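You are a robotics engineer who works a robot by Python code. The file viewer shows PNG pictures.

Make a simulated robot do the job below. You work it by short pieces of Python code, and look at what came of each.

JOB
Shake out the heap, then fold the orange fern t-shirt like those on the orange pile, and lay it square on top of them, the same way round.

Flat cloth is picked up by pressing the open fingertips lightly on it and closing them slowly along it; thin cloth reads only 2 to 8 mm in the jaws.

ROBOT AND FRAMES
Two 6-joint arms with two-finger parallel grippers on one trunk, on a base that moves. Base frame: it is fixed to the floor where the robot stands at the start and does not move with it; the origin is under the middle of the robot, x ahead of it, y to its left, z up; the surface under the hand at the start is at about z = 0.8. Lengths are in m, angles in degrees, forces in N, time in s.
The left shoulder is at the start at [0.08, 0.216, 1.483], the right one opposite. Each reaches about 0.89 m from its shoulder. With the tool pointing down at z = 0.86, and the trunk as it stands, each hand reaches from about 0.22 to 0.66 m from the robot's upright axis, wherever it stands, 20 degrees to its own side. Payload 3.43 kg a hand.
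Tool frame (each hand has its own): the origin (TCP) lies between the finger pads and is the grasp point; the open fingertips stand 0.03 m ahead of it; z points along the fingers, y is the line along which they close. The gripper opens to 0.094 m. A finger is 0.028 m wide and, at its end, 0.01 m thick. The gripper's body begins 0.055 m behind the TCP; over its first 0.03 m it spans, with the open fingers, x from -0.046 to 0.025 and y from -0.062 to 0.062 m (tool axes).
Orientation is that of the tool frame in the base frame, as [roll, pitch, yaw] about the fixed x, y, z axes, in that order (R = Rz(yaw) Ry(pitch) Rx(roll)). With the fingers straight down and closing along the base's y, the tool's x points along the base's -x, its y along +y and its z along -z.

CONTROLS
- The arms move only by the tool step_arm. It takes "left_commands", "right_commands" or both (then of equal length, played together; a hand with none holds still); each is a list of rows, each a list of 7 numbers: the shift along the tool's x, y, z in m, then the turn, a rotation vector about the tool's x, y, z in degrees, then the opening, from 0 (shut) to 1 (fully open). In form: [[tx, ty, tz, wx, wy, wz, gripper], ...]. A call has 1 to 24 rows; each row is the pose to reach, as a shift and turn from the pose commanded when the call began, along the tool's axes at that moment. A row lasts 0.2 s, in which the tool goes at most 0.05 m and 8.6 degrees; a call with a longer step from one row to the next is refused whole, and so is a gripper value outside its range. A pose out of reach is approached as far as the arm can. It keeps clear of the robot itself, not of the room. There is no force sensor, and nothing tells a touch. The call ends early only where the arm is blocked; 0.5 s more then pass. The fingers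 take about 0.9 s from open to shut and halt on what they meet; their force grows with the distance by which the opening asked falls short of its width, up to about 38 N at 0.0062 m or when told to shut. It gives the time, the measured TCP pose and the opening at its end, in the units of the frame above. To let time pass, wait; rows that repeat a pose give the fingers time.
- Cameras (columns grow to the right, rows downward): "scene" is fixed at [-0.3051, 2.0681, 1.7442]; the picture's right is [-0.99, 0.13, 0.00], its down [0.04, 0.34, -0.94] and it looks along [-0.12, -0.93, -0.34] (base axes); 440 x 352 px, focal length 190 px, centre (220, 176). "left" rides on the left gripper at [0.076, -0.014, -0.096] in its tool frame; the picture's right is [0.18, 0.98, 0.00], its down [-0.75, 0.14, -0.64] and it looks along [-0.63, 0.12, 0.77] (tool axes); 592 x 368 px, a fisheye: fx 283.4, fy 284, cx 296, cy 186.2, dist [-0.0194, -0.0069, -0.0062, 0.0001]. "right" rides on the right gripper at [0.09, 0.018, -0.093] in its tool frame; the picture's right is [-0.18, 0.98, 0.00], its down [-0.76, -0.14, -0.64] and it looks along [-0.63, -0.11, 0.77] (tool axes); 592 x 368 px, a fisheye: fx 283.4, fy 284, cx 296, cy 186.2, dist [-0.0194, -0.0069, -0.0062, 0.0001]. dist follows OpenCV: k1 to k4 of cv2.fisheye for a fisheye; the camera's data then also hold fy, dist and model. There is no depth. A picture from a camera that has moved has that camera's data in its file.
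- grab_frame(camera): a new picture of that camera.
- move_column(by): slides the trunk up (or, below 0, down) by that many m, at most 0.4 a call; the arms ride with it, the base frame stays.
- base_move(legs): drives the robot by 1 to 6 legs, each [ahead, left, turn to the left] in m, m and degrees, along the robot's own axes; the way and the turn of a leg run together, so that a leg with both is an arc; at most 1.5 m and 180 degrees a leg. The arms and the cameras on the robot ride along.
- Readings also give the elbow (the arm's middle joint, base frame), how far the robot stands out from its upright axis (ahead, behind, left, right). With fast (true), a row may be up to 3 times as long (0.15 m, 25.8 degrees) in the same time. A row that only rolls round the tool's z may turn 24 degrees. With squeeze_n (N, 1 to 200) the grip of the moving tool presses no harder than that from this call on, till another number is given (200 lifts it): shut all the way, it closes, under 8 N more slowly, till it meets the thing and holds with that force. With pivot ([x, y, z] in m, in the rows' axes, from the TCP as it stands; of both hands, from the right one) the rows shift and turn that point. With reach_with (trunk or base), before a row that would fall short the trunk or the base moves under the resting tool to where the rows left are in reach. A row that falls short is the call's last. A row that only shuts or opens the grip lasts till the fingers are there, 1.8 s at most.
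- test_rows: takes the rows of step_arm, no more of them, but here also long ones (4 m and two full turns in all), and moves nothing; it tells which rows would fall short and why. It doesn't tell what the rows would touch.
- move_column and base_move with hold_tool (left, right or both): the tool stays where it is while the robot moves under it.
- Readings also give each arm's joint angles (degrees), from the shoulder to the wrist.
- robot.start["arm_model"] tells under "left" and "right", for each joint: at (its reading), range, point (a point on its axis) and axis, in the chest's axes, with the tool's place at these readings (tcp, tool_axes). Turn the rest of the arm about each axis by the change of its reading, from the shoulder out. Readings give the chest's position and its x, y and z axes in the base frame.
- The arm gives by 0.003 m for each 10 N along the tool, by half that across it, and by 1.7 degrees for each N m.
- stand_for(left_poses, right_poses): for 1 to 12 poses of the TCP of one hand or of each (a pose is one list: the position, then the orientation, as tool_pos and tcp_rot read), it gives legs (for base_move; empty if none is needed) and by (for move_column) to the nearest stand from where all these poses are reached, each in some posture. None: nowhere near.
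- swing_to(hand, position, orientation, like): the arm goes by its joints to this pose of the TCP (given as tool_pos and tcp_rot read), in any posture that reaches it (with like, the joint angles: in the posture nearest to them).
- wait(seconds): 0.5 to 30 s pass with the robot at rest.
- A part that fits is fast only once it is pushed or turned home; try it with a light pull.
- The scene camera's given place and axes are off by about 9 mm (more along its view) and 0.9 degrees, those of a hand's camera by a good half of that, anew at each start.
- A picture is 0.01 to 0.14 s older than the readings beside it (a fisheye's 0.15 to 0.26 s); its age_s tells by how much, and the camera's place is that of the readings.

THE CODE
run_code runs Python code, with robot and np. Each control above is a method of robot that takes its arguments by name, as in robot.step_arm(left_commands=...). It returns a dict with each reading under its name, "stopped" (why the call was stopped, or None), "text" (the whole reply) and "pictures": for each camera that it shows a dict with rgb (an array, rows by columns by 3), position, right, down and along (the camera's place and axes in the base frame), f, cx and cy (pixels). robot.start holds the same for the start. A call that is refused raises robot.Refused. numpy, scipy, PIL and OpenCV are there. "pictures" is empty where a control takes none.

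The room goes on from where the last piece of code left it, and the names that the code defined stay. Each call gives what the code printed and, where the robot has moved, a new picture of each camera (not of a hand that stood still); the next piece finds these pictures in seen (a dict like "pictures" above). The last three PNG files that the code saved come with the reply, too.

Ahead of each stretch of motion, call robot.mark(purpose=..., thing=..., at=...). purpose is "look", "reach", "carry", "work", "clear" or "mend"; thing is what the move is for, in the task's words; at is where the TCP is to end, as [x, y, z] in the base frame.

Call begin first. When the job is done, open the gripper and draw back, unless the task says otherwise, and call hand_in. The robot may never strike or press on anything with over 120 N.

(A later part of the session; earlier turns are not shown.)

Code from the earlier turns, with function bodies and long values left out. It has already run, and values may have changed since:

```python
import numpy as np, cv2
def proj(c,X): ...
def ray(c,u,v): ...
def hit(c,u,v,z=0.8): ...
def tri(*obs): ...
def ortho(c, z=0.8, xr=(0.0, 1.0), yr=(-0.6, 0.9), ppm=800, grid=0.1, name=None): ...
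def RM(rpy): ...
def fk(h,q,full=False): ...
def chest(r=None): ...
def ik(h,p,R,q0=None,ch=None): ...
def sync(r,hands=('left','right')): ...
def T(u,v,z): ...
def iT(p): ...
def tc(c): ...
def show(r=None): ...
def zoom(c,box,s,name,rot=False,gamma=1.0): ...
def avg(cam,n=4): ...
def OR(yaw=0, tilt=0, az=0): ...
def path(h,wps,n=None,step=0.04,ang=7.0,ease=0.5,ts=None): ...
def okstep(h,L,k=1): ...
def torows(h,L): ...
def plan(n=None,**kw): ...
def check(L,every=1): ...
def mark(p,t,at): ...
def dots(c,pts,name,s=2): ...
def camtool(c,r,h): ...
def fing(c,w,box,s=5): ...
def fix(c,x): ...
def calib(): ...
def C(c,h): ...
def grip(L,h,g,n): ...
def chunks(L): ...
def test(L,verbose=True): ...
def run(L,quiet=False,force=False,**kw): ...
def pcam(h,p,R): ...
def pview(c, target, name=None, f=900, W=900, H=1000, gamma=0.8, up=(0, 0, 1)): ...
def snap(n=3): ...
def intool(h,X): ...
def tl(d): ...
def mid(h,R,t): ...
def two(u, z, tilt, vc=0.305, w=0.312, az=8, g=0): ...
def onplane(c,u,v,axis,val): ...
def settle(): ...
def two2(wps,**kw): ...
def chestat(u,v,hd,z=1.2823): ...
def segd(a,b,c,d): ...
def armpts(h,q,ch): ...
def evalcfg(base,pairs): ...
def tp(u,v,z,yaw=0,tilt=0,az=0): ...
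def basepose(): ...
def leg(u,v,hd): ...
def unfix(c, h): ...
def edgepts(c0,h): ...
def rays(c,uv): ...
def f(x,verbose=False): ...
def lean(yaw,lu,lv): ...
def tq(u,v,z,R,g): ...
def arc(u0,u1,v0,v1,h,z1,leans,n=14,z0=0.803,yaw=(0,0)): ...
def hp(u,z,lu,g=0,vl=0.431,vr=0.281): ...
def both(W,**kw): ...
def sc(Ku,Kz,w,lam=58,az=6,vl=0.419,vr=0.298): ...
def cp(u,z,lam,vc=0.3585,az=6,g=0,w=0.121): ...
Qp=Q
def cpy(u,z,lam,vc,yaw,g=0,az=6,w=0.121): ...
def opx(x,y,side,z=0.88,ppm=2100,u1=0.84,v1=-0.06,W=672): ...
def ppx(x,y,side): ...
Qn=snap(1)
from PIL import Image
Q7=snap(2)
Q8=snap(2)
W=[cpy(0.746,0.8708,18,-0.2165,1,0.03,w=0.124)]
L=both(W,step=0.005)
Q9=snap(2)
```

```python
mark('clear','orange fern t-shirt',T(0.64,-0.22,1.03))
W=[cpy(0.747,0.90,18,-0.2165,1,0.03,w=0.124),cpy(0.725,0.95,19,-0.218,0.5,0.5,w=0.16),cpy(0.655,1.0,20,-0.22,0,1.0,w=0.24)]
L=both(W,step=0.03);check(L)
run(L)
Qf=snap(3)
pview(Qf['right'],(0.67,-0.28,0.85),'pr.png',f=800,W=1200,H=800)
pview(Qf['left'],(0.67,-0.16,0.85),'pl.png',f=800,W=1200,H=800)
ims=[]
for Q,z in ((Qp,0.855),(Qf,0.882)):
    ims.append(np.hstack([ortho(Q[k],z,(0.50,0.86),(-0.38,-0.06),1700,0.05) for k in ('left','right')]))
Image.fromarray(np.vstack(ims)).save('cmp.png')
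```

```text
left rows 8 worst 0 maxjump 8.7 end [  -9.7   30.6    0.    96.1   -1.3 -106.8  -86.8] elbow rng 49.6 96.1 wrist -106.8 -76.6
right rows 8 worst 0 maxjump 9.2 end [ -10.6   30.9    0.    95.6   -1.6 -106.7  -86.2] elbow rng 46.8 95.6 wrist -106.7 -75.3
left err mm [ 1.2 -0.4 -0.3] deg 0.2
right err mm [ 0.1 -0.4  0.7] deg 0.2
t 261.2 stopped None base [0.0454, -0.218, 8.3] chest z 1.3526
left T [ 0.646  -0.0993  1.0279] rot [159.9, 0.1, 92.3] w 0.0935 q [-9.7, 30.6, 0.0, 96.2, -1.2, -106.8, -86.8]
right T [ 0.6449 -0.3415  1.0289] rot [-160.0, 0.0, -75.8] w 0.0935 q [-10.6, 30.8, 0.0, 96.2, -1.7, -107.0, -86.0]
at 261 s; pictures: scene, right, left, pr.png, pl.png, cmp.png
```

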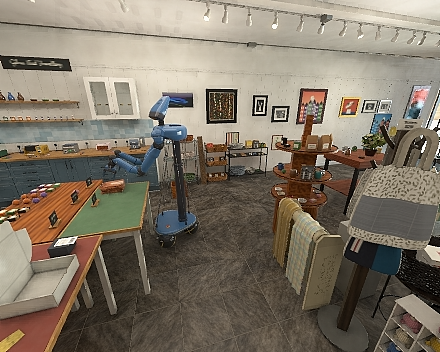

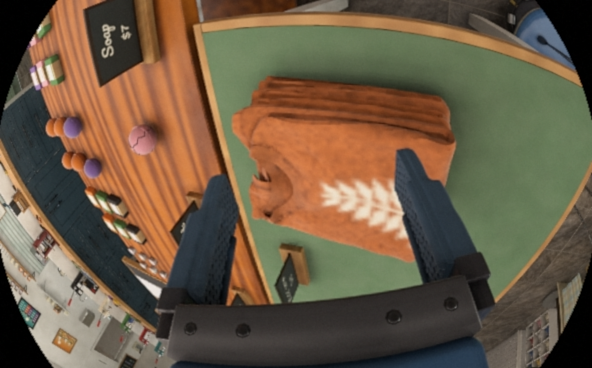

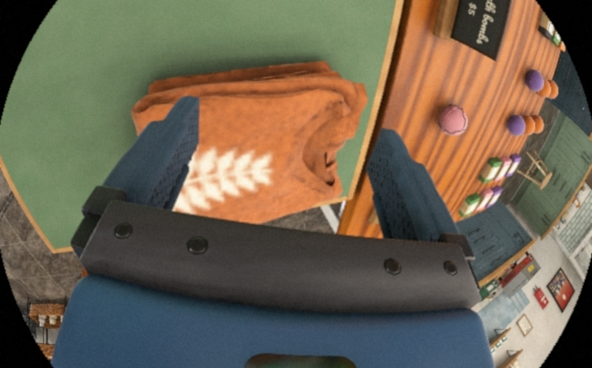

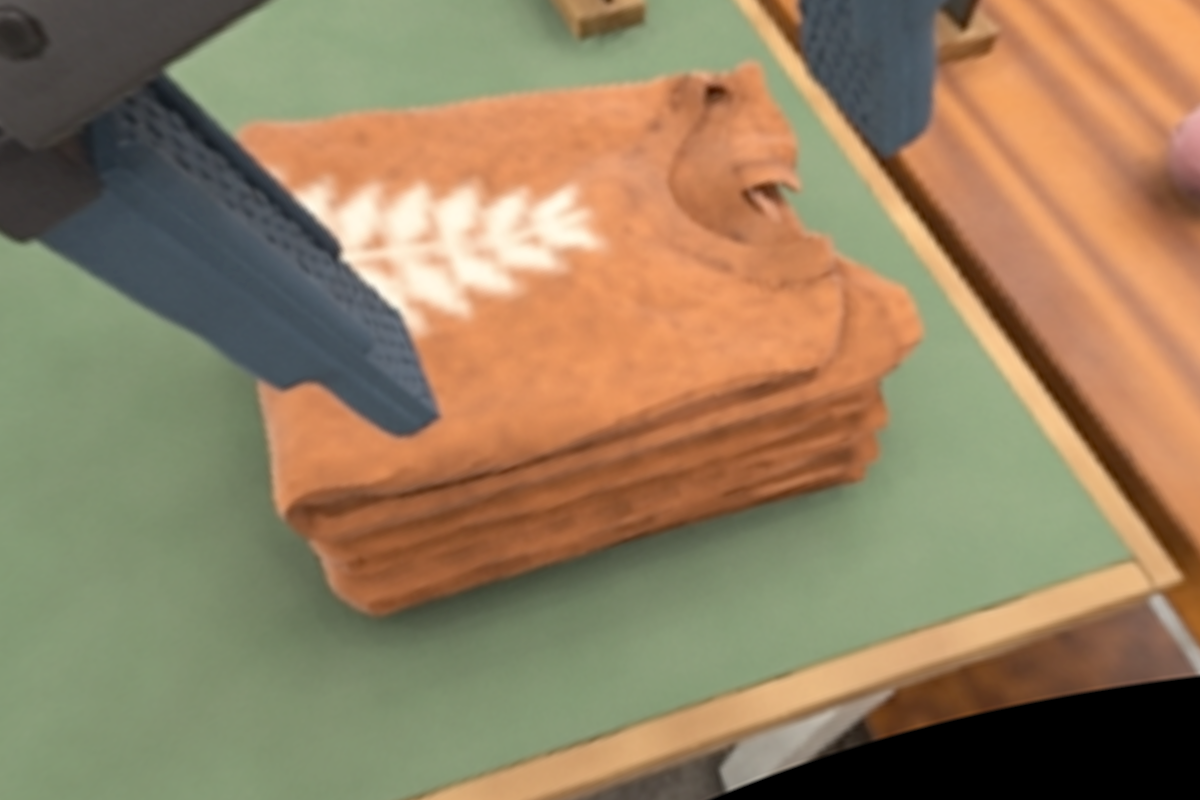

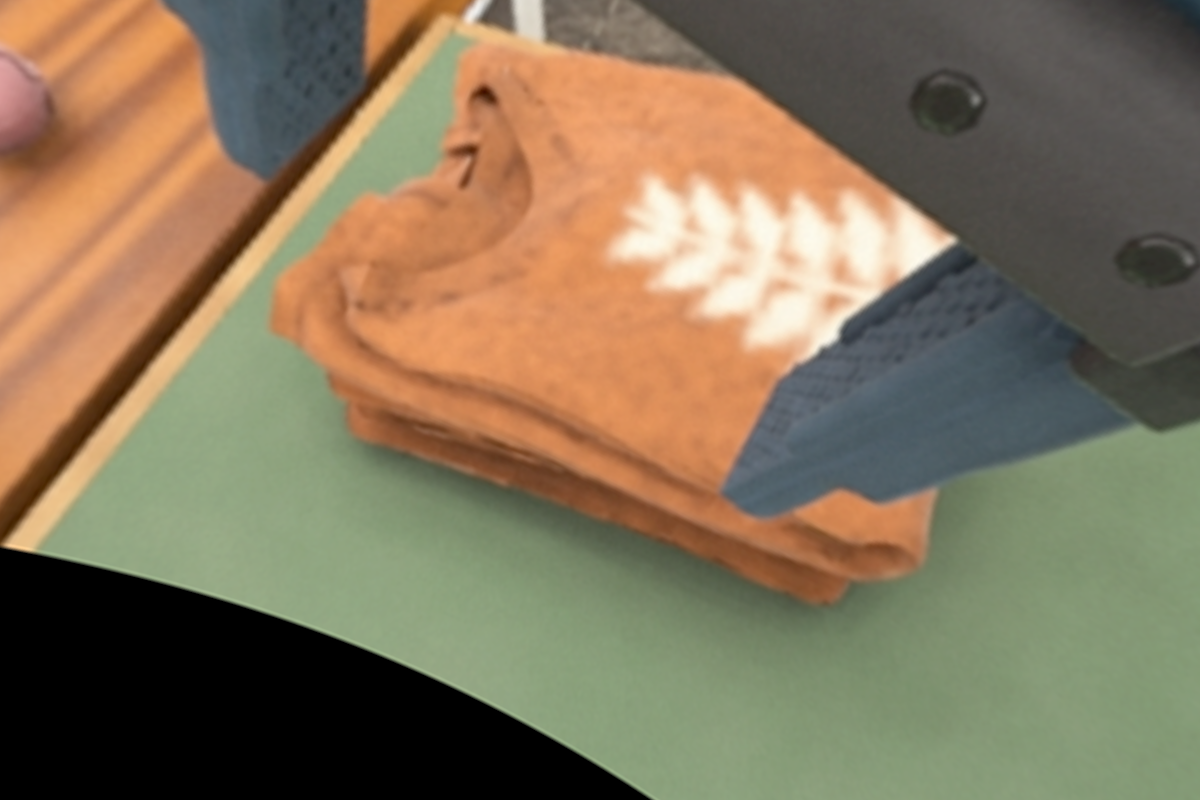

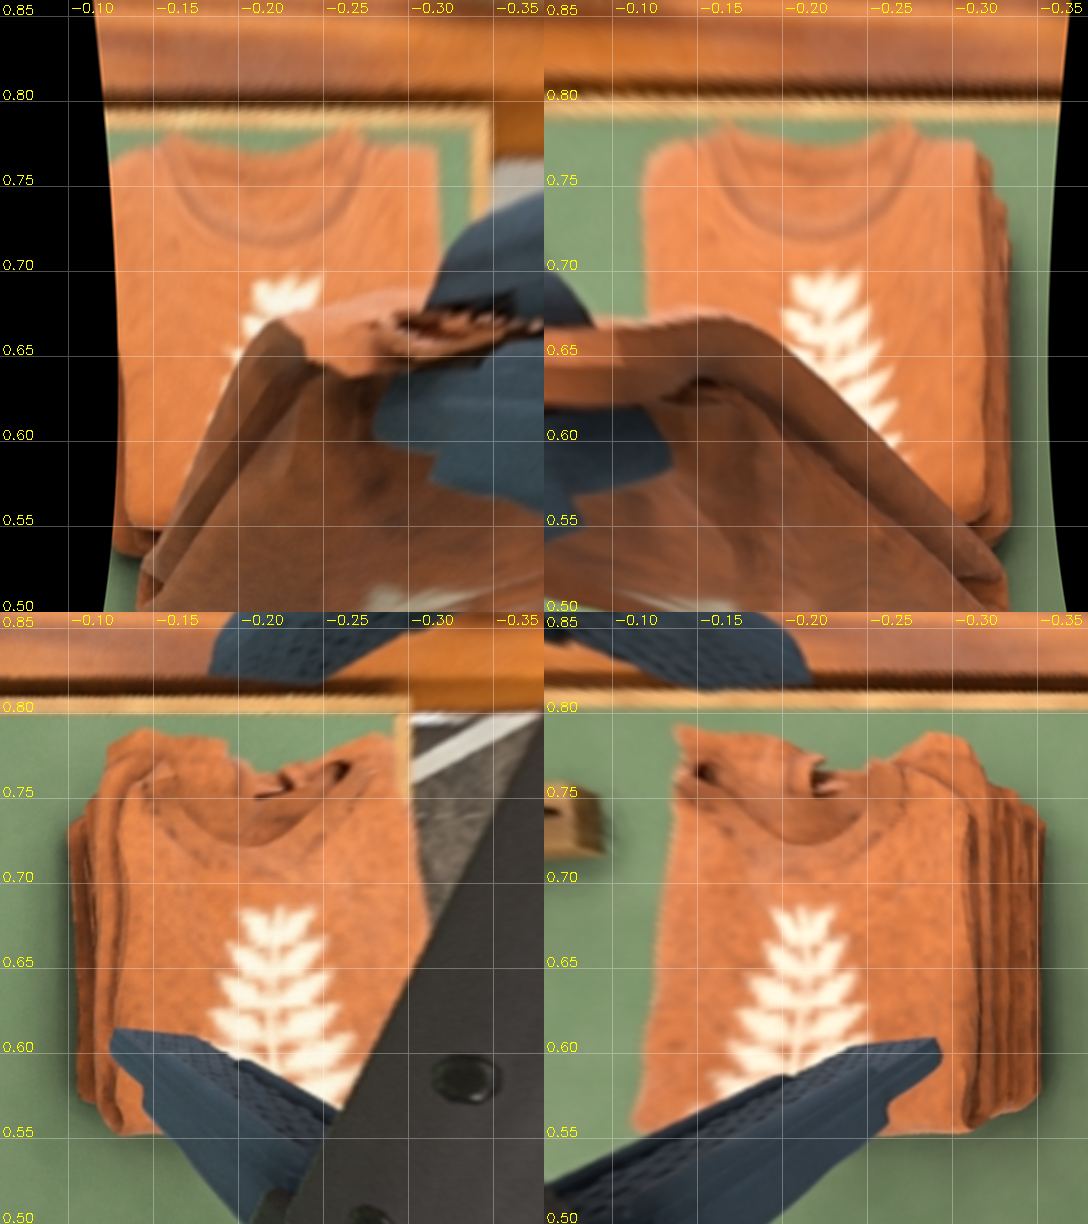

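```python
ims=[]
for Q in (Qn,Qf):
    ims.append(np.hstack([ortho(Q[k],0.803,(0.48,0.92),(-0.42,0.20),950,0.05) for k in ('left','right')]))
Image.fromarray(np.vstack(ims)).save('cmp.png')
a=robot.start['pictures']['scene']['rgb'][150:300,0:200];b=Qf['scene']['rgb'][150:300,0:200]
Image.fromarray(np.hstack([np.asarray(a).astype(np.uint8),np.asarray(b).astype(np.uint8)])).resize((1600,600),Image.LANCZOS).save('sc.png')
```

```text
at 261 s; pictures: cmp.png, sc.png
```

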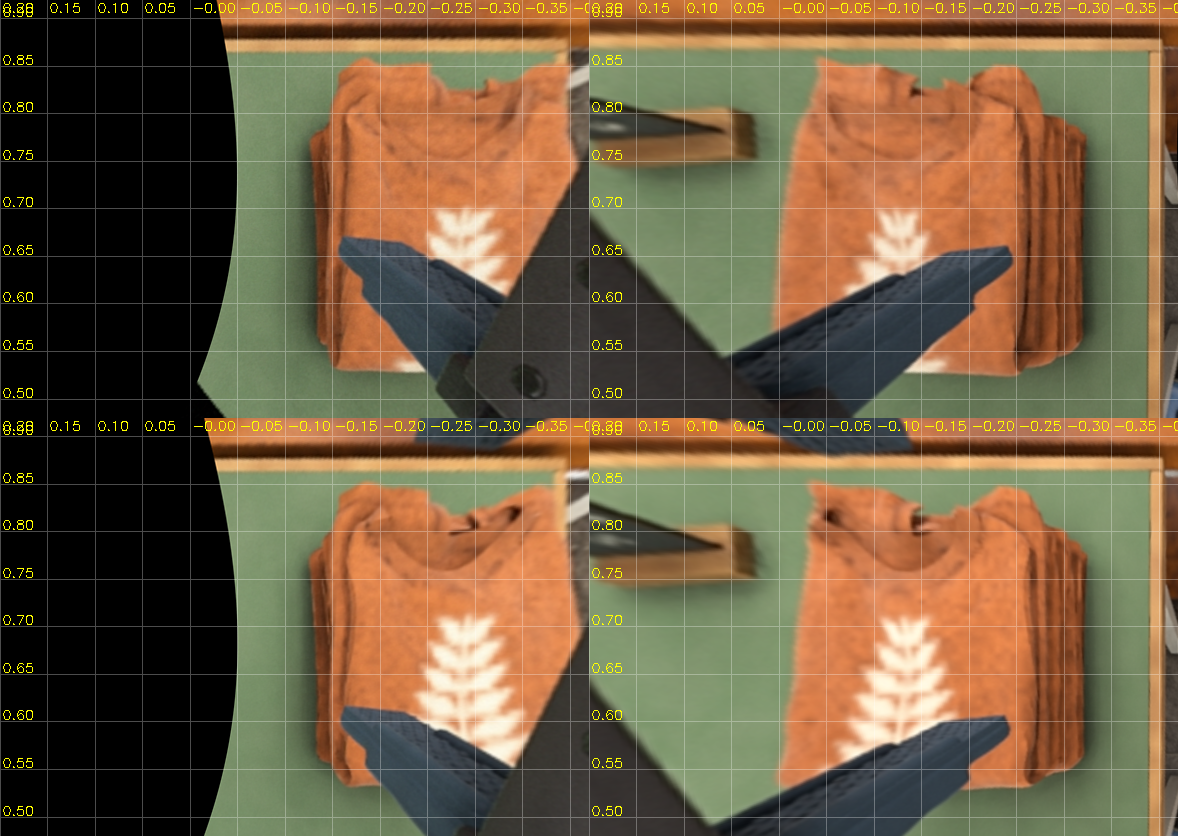

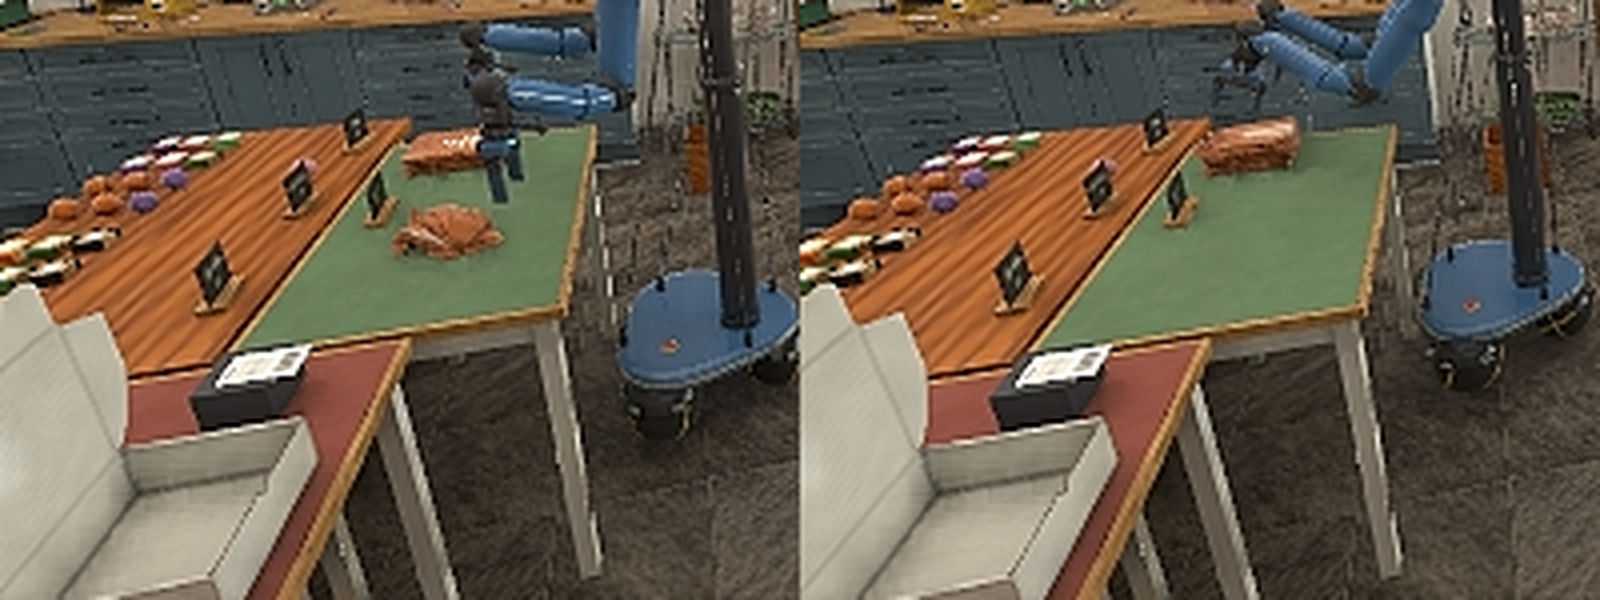

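```python
a=np.asarray(robot.start['pictures']['scene']['rgb']).astype(np.uint8)[175:220,65:125];b=np.asarray(Qf['scene']['rgb']).astype(np.uint8)[175:220,65:125]
A=np.array(Image.fromarray(a).resize((720,540),Image.BICUBIC));B=np.array(Image.fromarray(b).resize((720,540),Image.BICUBIC))
for im in (A,B):
    im[::60]=255;im[:,::60]=255
Image.fromarray(np.hstack([A,B])).save('sc.png')
```

```text
at 261 s; pictures: sc.png
```

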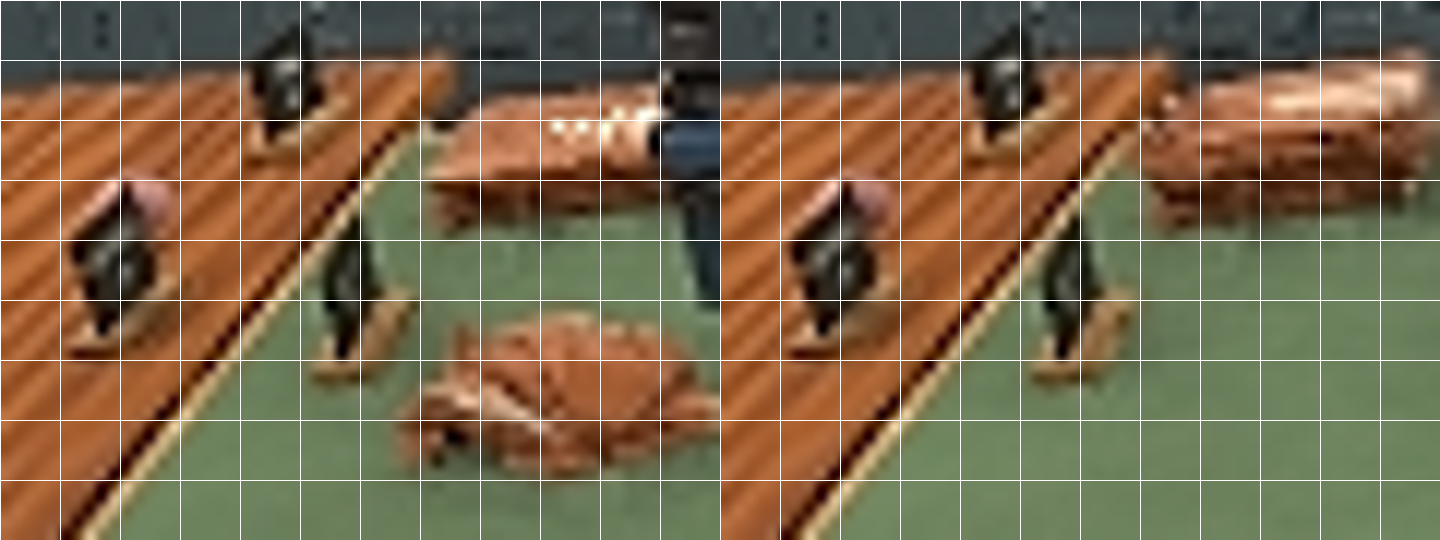

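Request:
hand_in()

```text
Handed in.
```

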